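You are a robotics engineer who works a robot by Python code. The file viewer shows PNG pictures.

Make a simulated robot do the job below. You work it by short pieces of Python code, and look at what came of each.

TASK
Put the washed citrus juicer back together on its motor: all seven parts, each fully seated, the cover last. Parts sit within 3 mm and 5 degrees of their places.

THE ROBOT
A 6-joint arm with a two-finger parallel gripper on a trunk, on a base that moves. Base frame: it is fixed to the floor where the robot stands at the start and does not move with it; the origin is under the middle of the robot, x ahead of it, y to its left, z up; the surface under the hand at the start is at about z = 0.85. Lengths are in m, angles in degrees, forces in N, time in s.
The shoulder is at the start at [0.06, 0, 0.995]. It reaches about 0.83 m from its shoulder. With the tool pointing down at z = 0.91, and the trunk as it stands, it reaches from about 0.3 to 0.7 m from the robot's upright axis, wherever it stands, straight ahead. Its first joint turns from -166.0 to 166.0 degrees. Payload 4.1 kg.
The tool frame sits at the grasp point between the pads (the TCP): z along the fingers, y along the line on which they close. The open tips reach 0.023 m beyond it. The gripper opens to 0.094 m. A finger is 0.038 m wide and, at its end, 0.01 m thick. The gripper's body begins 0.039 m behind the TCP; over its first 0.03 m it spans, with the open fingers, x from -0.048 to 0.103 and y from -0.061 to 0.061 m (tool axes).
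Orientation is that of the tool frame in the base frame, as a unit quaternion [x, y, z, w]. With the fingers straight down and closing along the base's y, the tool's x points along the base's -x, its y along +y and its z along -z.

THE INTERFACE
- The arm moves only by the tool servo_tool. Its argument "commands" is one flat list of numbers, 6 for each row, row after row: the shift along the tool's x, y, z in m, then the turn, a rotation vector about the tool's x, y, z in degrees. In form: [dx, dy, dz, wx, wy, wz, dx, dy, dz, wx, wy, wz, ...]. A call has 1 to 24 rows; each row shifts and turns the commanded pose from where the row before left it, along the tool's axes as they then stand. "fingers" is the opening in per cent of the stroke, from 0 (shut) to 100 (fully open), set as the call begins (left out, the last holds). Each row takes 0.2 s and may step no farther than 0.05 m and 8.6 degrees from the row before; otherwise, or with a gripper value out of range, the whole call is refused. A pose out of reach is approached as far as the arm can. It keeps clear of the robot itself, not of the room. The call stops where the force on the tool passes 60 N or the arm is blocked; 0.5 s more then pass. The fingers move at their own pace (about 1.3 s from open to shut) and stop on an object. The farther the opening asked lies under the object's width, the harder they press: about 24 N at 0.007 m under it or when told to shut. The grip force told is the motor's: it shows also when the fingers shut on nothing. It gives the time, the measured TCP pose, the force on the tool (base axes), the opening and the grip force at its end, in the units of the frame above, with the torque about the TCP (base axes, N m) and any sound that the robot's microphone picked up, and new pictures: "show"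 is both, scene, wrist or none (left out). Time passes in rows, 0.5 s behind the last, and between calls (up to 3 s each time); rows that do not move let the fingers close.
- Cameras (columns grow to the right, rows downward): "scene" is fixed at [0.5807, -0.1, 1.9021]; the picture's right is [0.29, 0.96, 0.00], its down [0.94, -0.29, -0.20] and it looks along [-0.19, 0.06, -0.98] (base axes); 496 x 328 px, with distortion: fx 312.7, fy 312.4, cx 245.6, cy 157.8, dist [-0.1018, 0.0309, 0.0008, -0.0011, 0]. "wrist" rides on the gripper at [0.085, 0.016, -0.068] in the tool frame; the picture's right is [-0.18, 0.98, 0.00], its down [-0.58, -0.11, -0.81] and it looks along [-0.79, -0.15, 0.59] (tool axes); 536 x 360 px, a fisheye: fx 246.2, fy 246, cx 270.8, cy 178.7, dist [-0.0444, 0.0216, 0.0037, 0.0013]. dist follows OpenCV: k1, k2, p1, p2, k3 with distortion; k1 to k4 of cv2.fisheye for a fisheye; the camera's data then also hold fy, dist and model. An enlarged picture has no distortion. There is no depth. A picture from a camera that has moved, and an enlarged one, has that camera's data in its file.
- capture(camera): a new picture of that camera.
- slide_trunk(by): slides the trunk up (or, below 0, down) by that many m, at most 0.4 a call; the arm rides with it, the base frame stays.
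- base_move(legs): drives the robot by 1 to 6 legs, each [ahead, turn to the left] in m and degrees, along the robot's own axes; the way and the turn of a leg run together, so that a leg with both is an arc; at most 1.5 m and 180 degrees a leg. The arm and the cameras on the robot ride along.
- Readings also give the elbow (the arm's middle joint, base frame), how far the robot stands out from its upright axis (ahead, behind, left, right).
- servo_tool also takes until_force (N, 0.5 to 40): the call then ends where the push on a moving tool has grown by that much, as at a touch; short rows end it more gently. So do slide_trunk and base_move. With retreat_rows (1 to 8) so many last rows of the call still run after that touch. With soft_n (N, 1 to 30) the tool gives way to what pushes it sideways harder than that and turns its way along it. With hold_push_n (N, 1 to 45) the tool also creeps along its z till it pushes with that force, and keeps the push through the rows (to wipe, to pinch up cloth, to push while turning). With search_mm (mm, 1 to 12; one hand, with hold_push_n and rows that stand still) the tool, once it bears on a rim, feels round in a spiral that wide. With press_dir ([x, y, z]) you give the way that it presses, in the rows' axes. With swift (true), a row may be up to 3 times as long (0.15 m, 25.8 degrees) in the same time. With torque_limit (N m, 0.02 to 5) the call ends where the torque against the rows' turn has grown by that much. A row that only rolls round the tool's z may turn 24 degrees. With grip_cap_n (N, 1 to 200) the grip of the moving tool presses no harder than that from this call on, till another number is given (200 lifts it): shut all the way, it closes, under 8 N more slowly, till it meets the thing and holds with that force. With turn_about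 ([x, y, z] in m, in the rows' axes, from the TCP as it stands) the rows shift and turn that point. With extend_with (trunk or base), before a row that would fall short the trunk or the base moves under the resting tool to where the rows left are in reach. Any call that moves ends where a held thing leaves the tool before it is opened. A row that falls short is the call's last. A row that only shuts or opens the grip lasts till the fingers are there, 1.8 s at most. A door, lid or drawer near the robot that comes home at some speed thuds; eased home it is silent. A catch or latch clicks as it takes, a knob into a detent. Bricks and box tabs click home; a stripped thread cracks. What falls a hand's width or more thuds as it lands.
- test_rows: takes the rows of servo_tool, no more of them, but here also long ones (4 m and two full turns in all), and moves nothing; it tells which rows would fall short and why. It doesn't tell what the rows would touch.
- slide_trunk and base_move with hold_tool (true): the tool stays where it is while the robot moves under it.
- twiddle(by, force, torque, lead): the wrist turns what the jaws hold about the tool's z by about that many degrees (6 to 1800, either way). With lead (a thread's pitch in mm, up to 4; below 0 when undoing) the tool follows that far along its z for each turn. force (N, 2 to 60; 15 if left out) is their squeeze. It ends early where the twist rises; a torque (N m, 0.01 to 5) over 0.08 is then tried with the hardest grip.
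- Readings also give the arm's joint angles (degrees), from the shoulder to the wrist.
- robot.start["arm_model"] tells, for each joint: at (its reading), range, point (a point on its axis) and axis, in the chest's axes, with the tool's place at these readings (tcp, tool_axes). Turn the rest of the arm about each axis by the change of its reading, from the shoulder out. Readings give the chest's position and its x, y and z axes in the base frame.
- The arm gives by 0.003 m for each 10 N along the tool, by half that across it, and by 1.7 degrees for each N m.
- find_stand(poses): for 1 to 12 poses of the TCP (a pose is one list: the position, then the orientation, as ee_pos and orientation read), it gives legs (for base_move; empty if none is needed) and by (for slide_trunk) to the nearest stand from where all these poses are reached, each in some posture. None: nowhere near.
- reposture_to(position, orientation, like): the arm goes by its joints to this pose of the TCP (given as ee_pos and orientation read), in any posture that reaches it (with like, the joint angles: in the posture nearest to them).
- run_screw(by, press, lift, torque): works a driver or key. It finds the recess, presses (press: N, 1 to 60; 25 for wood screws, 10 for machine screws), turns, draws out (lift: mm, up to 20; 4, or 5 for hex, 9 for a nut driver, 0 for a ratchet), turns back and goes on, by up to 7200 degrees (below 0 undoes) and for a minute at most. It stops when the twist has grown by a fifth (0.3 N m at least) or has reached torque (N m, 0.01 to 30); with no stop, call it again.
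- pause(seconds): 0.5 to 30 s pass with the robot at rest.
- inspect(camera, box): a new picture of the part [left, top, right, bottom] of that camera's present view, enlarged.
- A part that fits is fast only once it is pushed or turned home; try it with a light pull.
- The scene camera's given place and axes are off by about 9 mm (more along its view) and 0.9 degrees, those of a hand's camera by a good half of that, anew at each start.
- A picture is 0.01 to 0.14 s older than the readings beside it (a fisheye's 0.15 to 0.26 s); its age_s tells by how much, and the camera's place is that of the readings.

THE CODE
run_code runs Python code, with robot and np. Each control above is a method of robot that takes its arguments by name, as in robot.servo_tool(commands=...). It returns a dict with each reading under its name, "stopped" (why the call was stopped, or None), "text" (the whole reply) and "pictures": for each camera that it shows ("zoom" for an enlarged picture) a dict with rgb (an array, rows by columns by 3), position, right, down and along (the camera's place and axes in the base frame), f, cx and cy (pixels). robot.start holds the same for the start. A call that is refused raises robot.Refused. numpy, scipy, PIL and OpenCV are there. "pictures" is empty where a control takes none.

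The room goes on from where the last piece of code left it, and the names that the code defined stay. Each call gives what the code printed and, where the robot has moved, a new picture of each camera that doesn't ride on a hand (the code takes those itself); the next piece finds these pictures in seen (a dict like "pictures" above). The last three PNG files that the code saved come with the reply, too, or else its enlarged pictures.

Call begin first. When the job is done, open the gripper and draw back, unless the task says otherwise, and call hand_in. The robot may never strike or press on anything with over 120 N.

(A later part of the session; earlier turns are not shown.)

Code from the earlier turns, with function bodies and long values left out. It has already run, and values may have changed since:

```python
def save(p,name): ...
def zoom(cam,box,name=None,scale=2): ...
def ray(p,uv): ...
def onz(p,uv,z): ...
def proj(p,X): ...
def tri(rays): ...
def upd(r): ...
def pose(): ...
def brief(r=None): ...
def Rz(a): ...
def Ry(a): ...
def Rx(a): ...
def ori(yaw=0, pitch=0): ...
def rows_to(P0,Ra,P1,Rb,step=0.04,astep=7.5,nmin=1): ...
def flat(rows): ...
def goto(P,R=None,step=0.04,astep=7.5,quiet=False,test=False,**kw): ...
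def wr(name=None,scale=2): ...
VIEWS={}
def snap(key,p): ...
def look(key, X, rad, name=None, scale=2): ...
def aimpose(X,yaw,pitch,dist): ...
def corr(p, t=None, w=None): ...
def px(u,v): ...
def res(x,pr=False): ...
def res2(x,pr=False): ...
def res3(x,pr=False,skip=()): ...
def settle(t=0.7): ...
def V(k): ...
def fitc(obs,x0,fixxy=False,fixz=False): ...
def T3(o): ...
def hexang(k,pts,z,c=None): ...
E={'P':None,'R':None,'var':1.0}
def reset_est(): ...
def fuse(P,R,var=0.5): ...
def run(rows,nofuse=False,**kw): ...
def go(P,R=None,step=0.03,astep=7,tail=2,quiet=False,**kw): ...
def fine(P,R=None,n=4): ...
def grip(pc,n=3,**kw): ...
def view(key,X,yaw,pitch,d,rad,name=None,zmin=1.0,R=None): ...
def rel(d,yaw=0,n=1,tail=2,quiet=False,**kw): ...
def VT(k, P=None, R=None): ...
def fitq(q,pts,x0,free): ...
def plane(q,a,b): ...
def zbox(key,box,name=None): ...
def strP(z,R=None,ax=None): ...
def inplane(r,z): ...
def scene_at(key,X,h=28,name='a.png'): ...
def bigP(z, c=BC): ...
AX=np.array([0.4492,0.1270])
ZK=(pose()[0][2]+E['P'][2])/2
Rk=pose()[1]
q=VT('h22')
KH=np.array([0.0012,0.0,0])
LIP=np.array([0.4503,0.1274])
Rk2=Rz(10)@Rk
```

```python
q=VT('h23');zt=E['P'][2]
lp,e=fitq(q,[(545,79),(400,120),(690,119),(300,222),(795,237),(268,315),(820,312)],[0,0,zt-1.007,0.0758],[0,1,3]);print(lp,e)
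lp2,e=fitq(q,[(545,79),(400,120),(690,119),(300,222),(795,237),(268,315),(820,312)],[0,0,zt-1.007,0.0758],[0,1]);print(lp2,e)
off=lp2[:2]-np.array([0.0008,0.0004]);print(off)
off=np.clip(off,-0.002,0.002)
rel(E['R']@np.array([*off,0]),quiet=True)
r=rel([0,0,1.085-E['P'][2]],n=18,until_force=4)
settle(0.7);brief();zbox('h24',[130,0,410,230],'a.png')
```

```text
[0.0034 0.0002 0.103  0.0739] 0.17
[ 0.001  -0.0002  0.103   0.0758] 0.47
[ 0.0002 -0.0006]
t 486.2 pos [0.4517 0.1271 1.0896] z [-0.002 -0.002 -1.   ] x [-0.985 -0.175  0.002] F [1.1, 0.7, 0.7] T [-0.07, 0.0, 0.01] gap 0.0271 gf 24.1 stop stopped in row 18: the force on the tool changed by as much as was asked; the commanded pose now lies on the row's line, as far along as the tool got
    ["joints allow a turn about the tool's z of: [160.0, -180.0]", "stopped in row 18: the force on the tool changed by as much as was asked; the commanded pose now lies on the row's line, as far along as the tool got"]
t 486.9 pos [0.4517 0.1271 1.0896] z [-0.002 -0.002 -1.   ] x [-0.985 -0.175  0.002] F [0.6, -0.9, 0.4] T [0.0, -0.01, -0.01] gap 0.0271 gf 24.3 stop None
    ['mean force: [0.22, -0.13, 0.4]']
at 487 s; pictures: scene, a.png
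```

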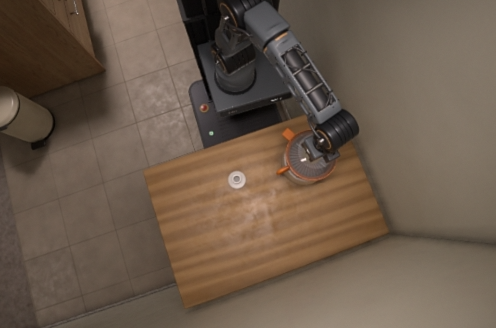

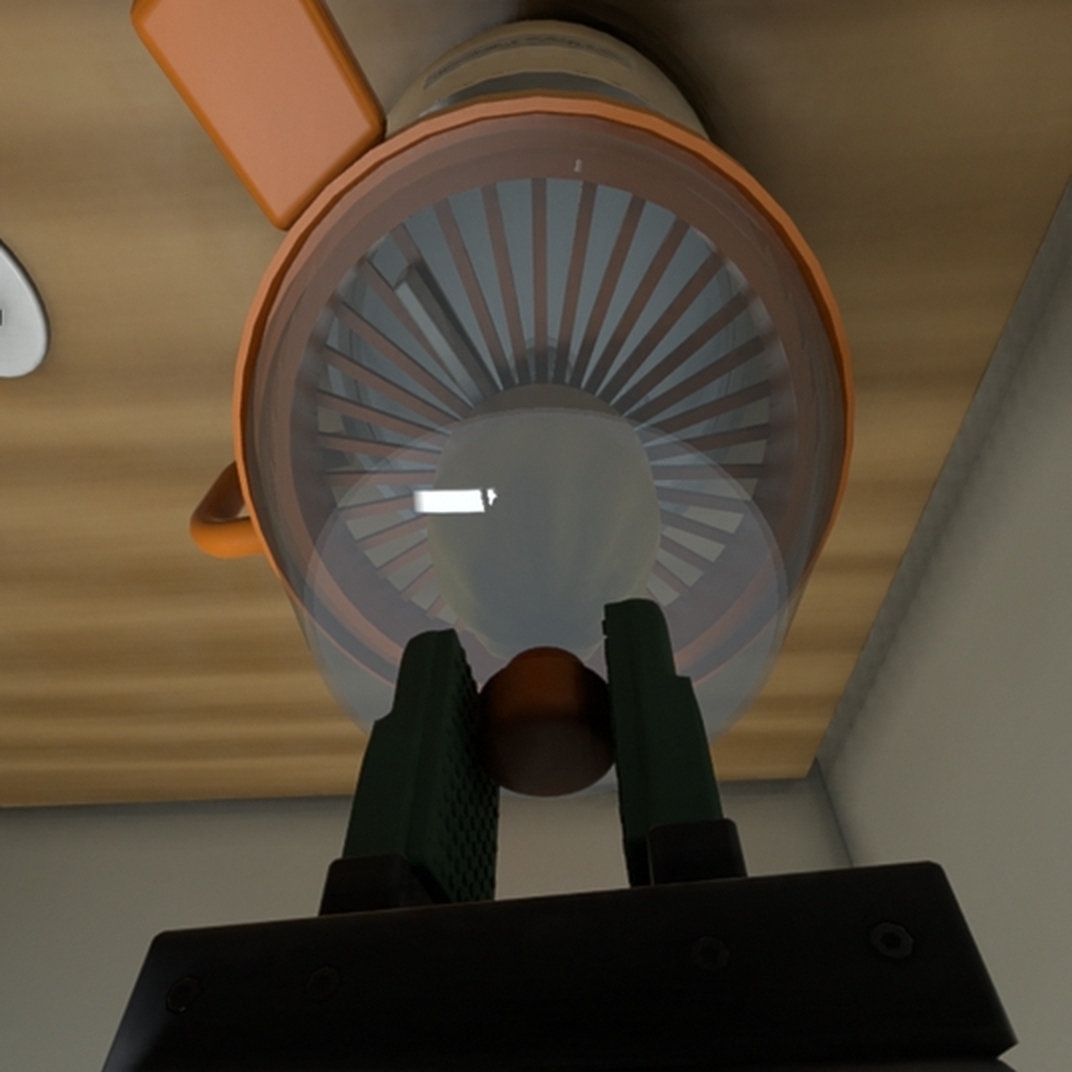

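```python
n=0
for i in range(5):
    r=rel([0,0,-0.0014],tail=3);n+=1
    if r['mean force'][2]>12: break
rel([0,0,0.0014*n],tail=3)
zbox('h25',[130,0,410,230],'a.png')
grip(55,n=4);reset_est()
go([*E['P'][:2],1.15],step=0.012)
grip(100,n=2)
view('a11',[*AX,1.03],0,0,0.29,0.12,'b.png',zmin=1.14)
view('a12',[*AX,1.0],90,-35,0.32,0.14,'c.png',zmin=1.08)
```

```text
t 487.8 pos [0.4526 0.1268 1.0899] z [-0.002 -0.002 -1.   ] x [-0.985 -0.175  0.002] F [-0.8, -0.7, 3.0] T [0.0, -0.02, 0.02] gap 0.0271 gf 24.1 stop None
    ['mean force: [-0.95, 0.38, 2.68]', "joints allow a turn about the tool's z of: [160.0, -180.0]"]
t 488.7 pos [0.4525 0.1267 1.0899] z [ 0.    -0.002 -1.   ] x [-0.985 -0.175  0.   ] F [0.4, 2.2, 8.4] T [0.01, 0.0, -0.03] gap 0.0271 gf 23.8 stop None
    ['mean force: [0.8, 1.82, 7.07]', "joints allow a turn about the tool's z of: [160.0, -180.0]"]
t 489.6 pos [0.4525 0.1267 1.0899] z [ 0.004 -0.002 -1.   ] x [-0.985 -0.173 -0.004] F [0.8, 1.4, 9.0] T [-0.07, 0.0, 0.0] gap 0.0271 gf 23.8 stop None
    ['mean force: [0.47, 0.27, 9.6]', "joints allow a turn about the tool's z of: [160.0, -180.0]"]
t 490.5 pos [0.4524 0.1267 1.0899] z [ 0.004 -0.002 -1.   ] x [-0.985 -0.173 -0.004] F [-0.3, -0.5, 11.7] T [-0.02, -0.02, 0.04] gap 0.0271 gf 23.5 stop None
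    ['mean force: [0.62, -0.45, 11.46]', "joints allow a turn about the tool's z of: [160.0, -180.0]"]
t 491.4 pos [0.4524 0.1267 1.0898] z [ 0.006 -0.001 -1.   ] x [-0.985 -0.173 -0.006] F [1.2, 1.1, 15.9] T [-0.07, 0.01, 0.01] gap 0.0271 gf 23.8 stop None
    ['mean force: [0.97, 0.04, 15.52]', "joints allow a turn about the tool's z of: [160.0, -180.0]"]
t 492.3 pos [0.4525 0.1267 1.0898] z [ 0.    -0.002 -1.   ] x [-0.985 -0.173  0.   ] F [-0.3, -0.8, 0.5] T [0.02, 0.0, -0.02] gap 0.0271 gf 24.0 stop None
    ['mean force: [-0.02, -0.09, 0.33]', "joints allow a turn about the tool's z of: [160.0, -180.0]"]
t 493.9 pos [0.4525 0.1268 1.0898] z [ 0.    -0.002 -1.   ] x [-0.985 -0.173  0.   ] F [0.2, 0.2, -0.2] T [0.01, -0.01, 0.01] gap 0.0516 gf 0.1 stop None
    ['mean force: [-0.11, -0.01, 0.05]', "joints allow a turn about the tool's z of: [160.0, -180.0]"]
t 495.6 pos [0.4518 0.1272 1.15  ] z [ 0.    -0.002 -1.   ] x [-0.985 -0.173  0.   ] F [0.5, 0.0, -0.2] T [0.02, -0.02, 0.0] gap 0.0516 gf 0.1 stop None
    ['mean force: [-0.57, -0.47, 0.27]', "joints allow a turn about the tool's z of: [160.0, -180.0]"]
   est [0.4521 0.127  1.15  ]
t 497.0 pos [0.4516 0.1269 1.1504] z [ 0.    -0.002 -1.   ] x [-0.985 -0.173  0.   ] F [0.8, 0.0, -0.1] T [0.01, 0.02, -0.02] gap 0.0935 gf 0.1 stop None
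    ['mean force: [-0.04, 0.02, 0.02]', "joints allow a turn about the tool's z of: [160.0, -180.0]"]
t 498.8 pos [0.3425 0.1453 1.1746] z [ 0.002 -0.004 -1.   ] x [-1.    -0.002 -0.002] F [-0.2, -0.7, 0.0] T [0.02, 0.02, -0.02] gap 0.0935 gf 0.0 stop None
    ['mean force: [-0.12, -0.07, -0.46]']
t 502.7 pos [ 0.4242 -0.0716  1.0818] z [ 0.004  0.577 -0.817] x [-0.002 -0.817 -0.577] F [-0.4, -0.1, -0.1] T [-0.03, -0.03, 0.03] gap 0.0935 gf 0.1 stop None
    ['mean force: [-0.29, 0.1, -0.03]']
at 503 s; pictures: scene, a.png, b.png, c.png
```

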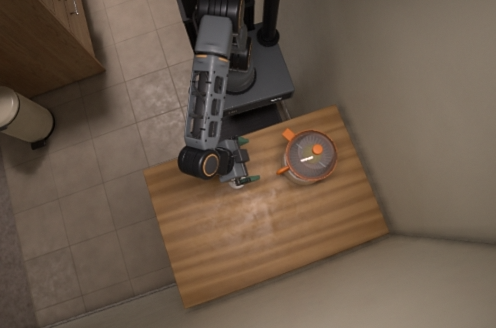

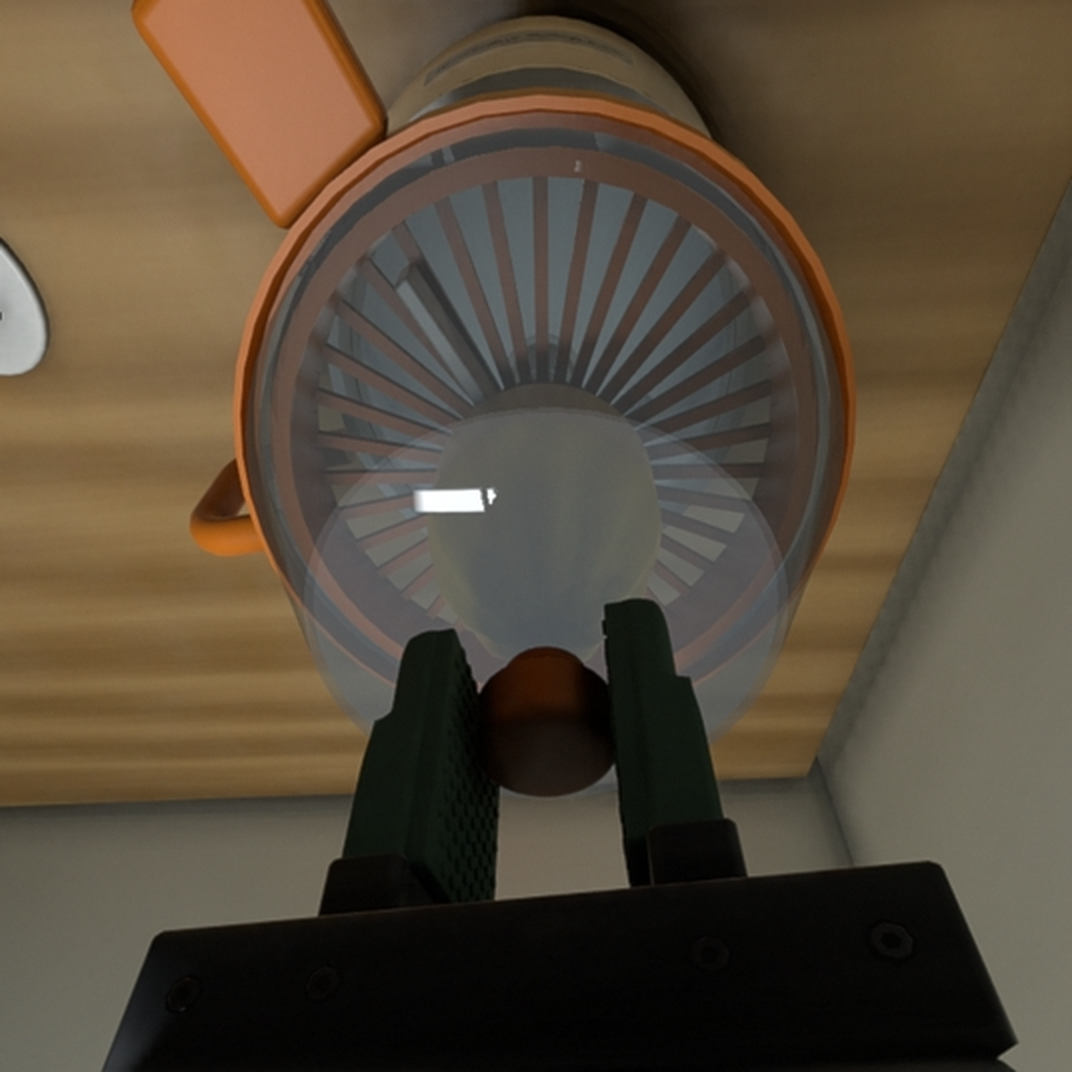

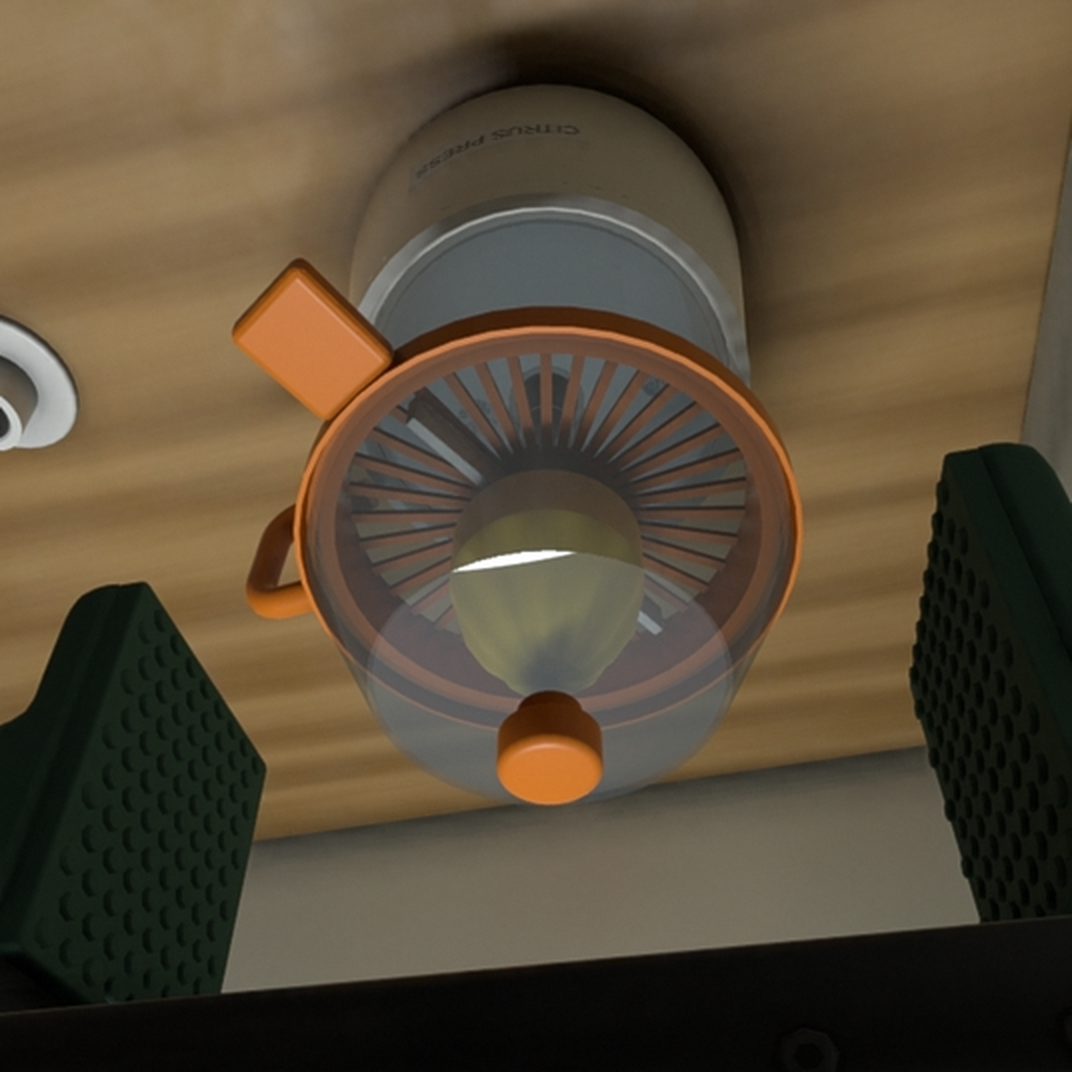

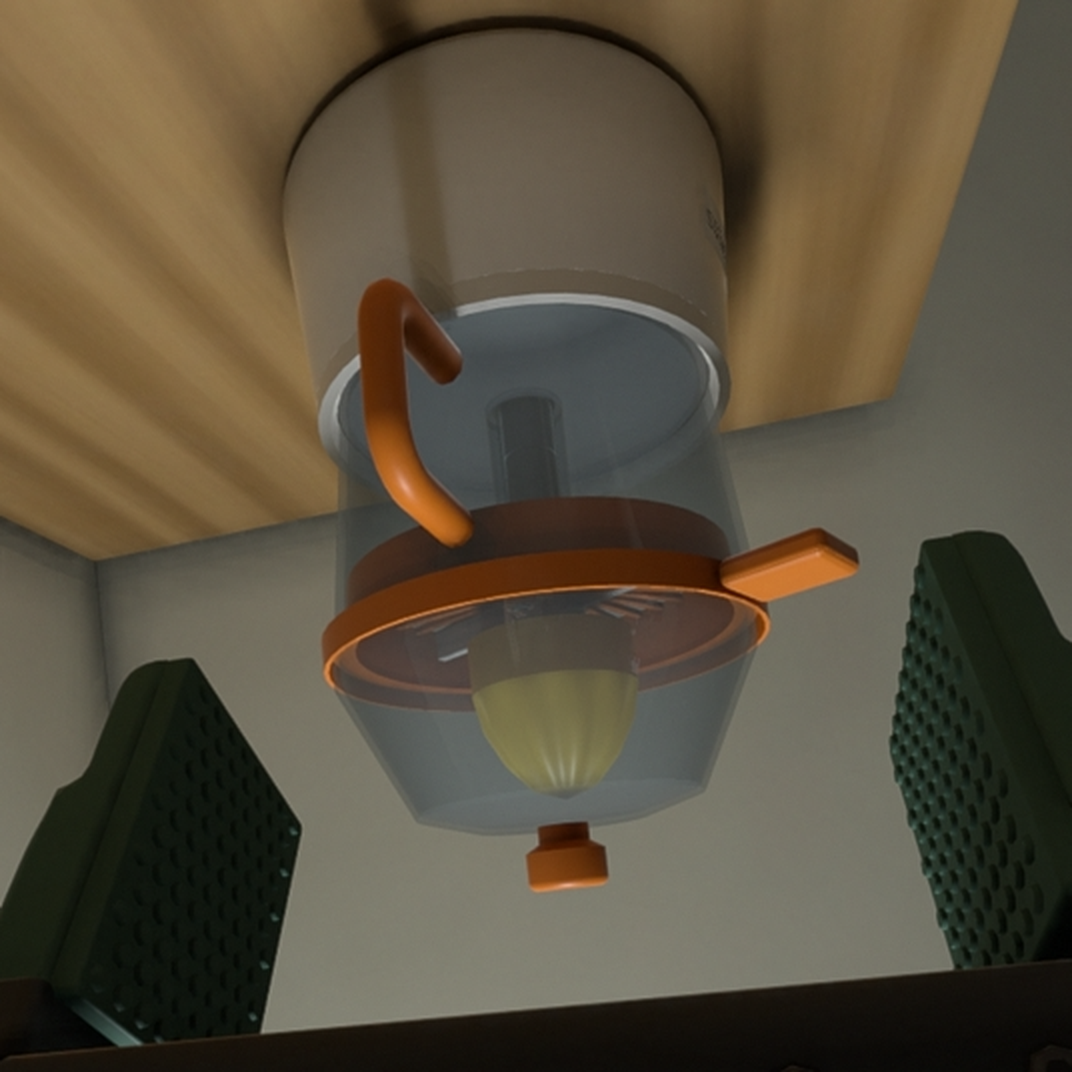

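```python
print('knob',T3({'a11':(550,772),'a12':(568,886)}))
print('lip',fitc({'a11':[(295,530),(548,326),(803,525),(550,731)],'a12':[(324,668),(771,622),(550,587)]},[*AX,1.006,0.0758]))
print('stand',onz(V('h23'),px(0,280),0.854))
go([0.40,-0.14,1.17],ori(30,0))
settle(2.0)
zoom('scene',[200,110,370,220],'a.png');wr('b.png')
```

```text
knob (array([0.4514, 0.128 , 1.0853]), array([0.13, 0.13]))
lip (array([0.4507, 0.1275, 1.0064, 0.0753]), np.float64(0.69))
stand [ 0.4398 -0.0974  0.854 ]
t 505.3 pos [ 0.4003 -0.1392  1.1677] z [ 0.002  0.001 -1.   ] x [-0.869 -0.495 -0.002] F [-0.2, 0.2, 0.4] T [-0.02, 0.0, 0.04] gap 0.0935 gf 0.0 stop None
    ['mean force: [-0.23, 0.11, 0.4]', "joints allow a turn about the tool's z of: [220.0, -120.0]"]
   est [ 0.4002 -0.1395  1.1685]
at 507 s; pictures: scene, a.png, b.png
```

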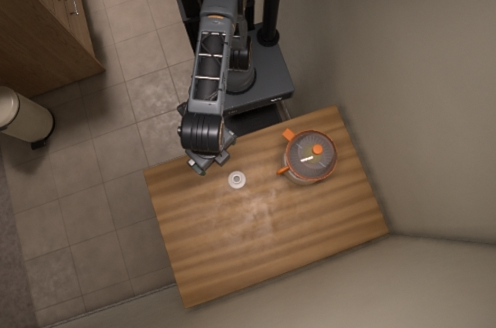

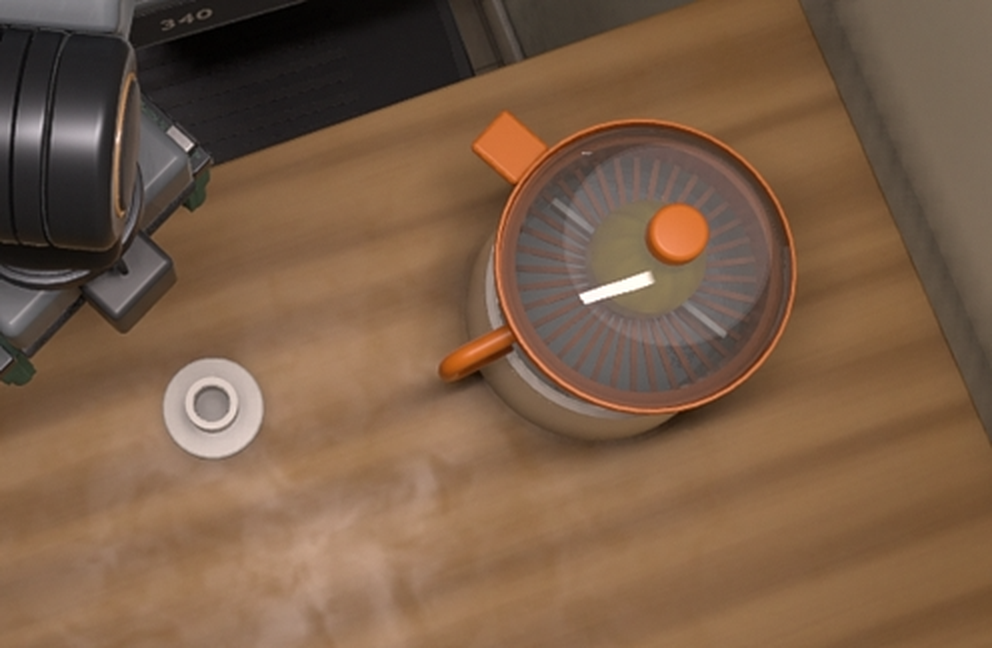

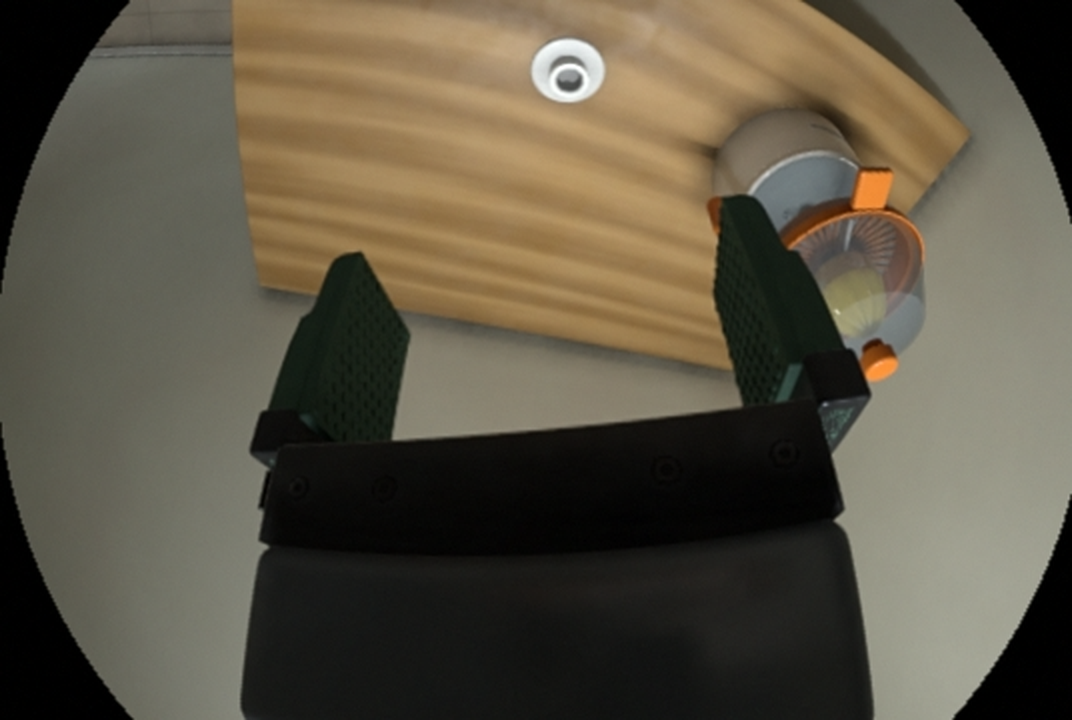

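Request:
hand_in()

```text
Handed in.
```

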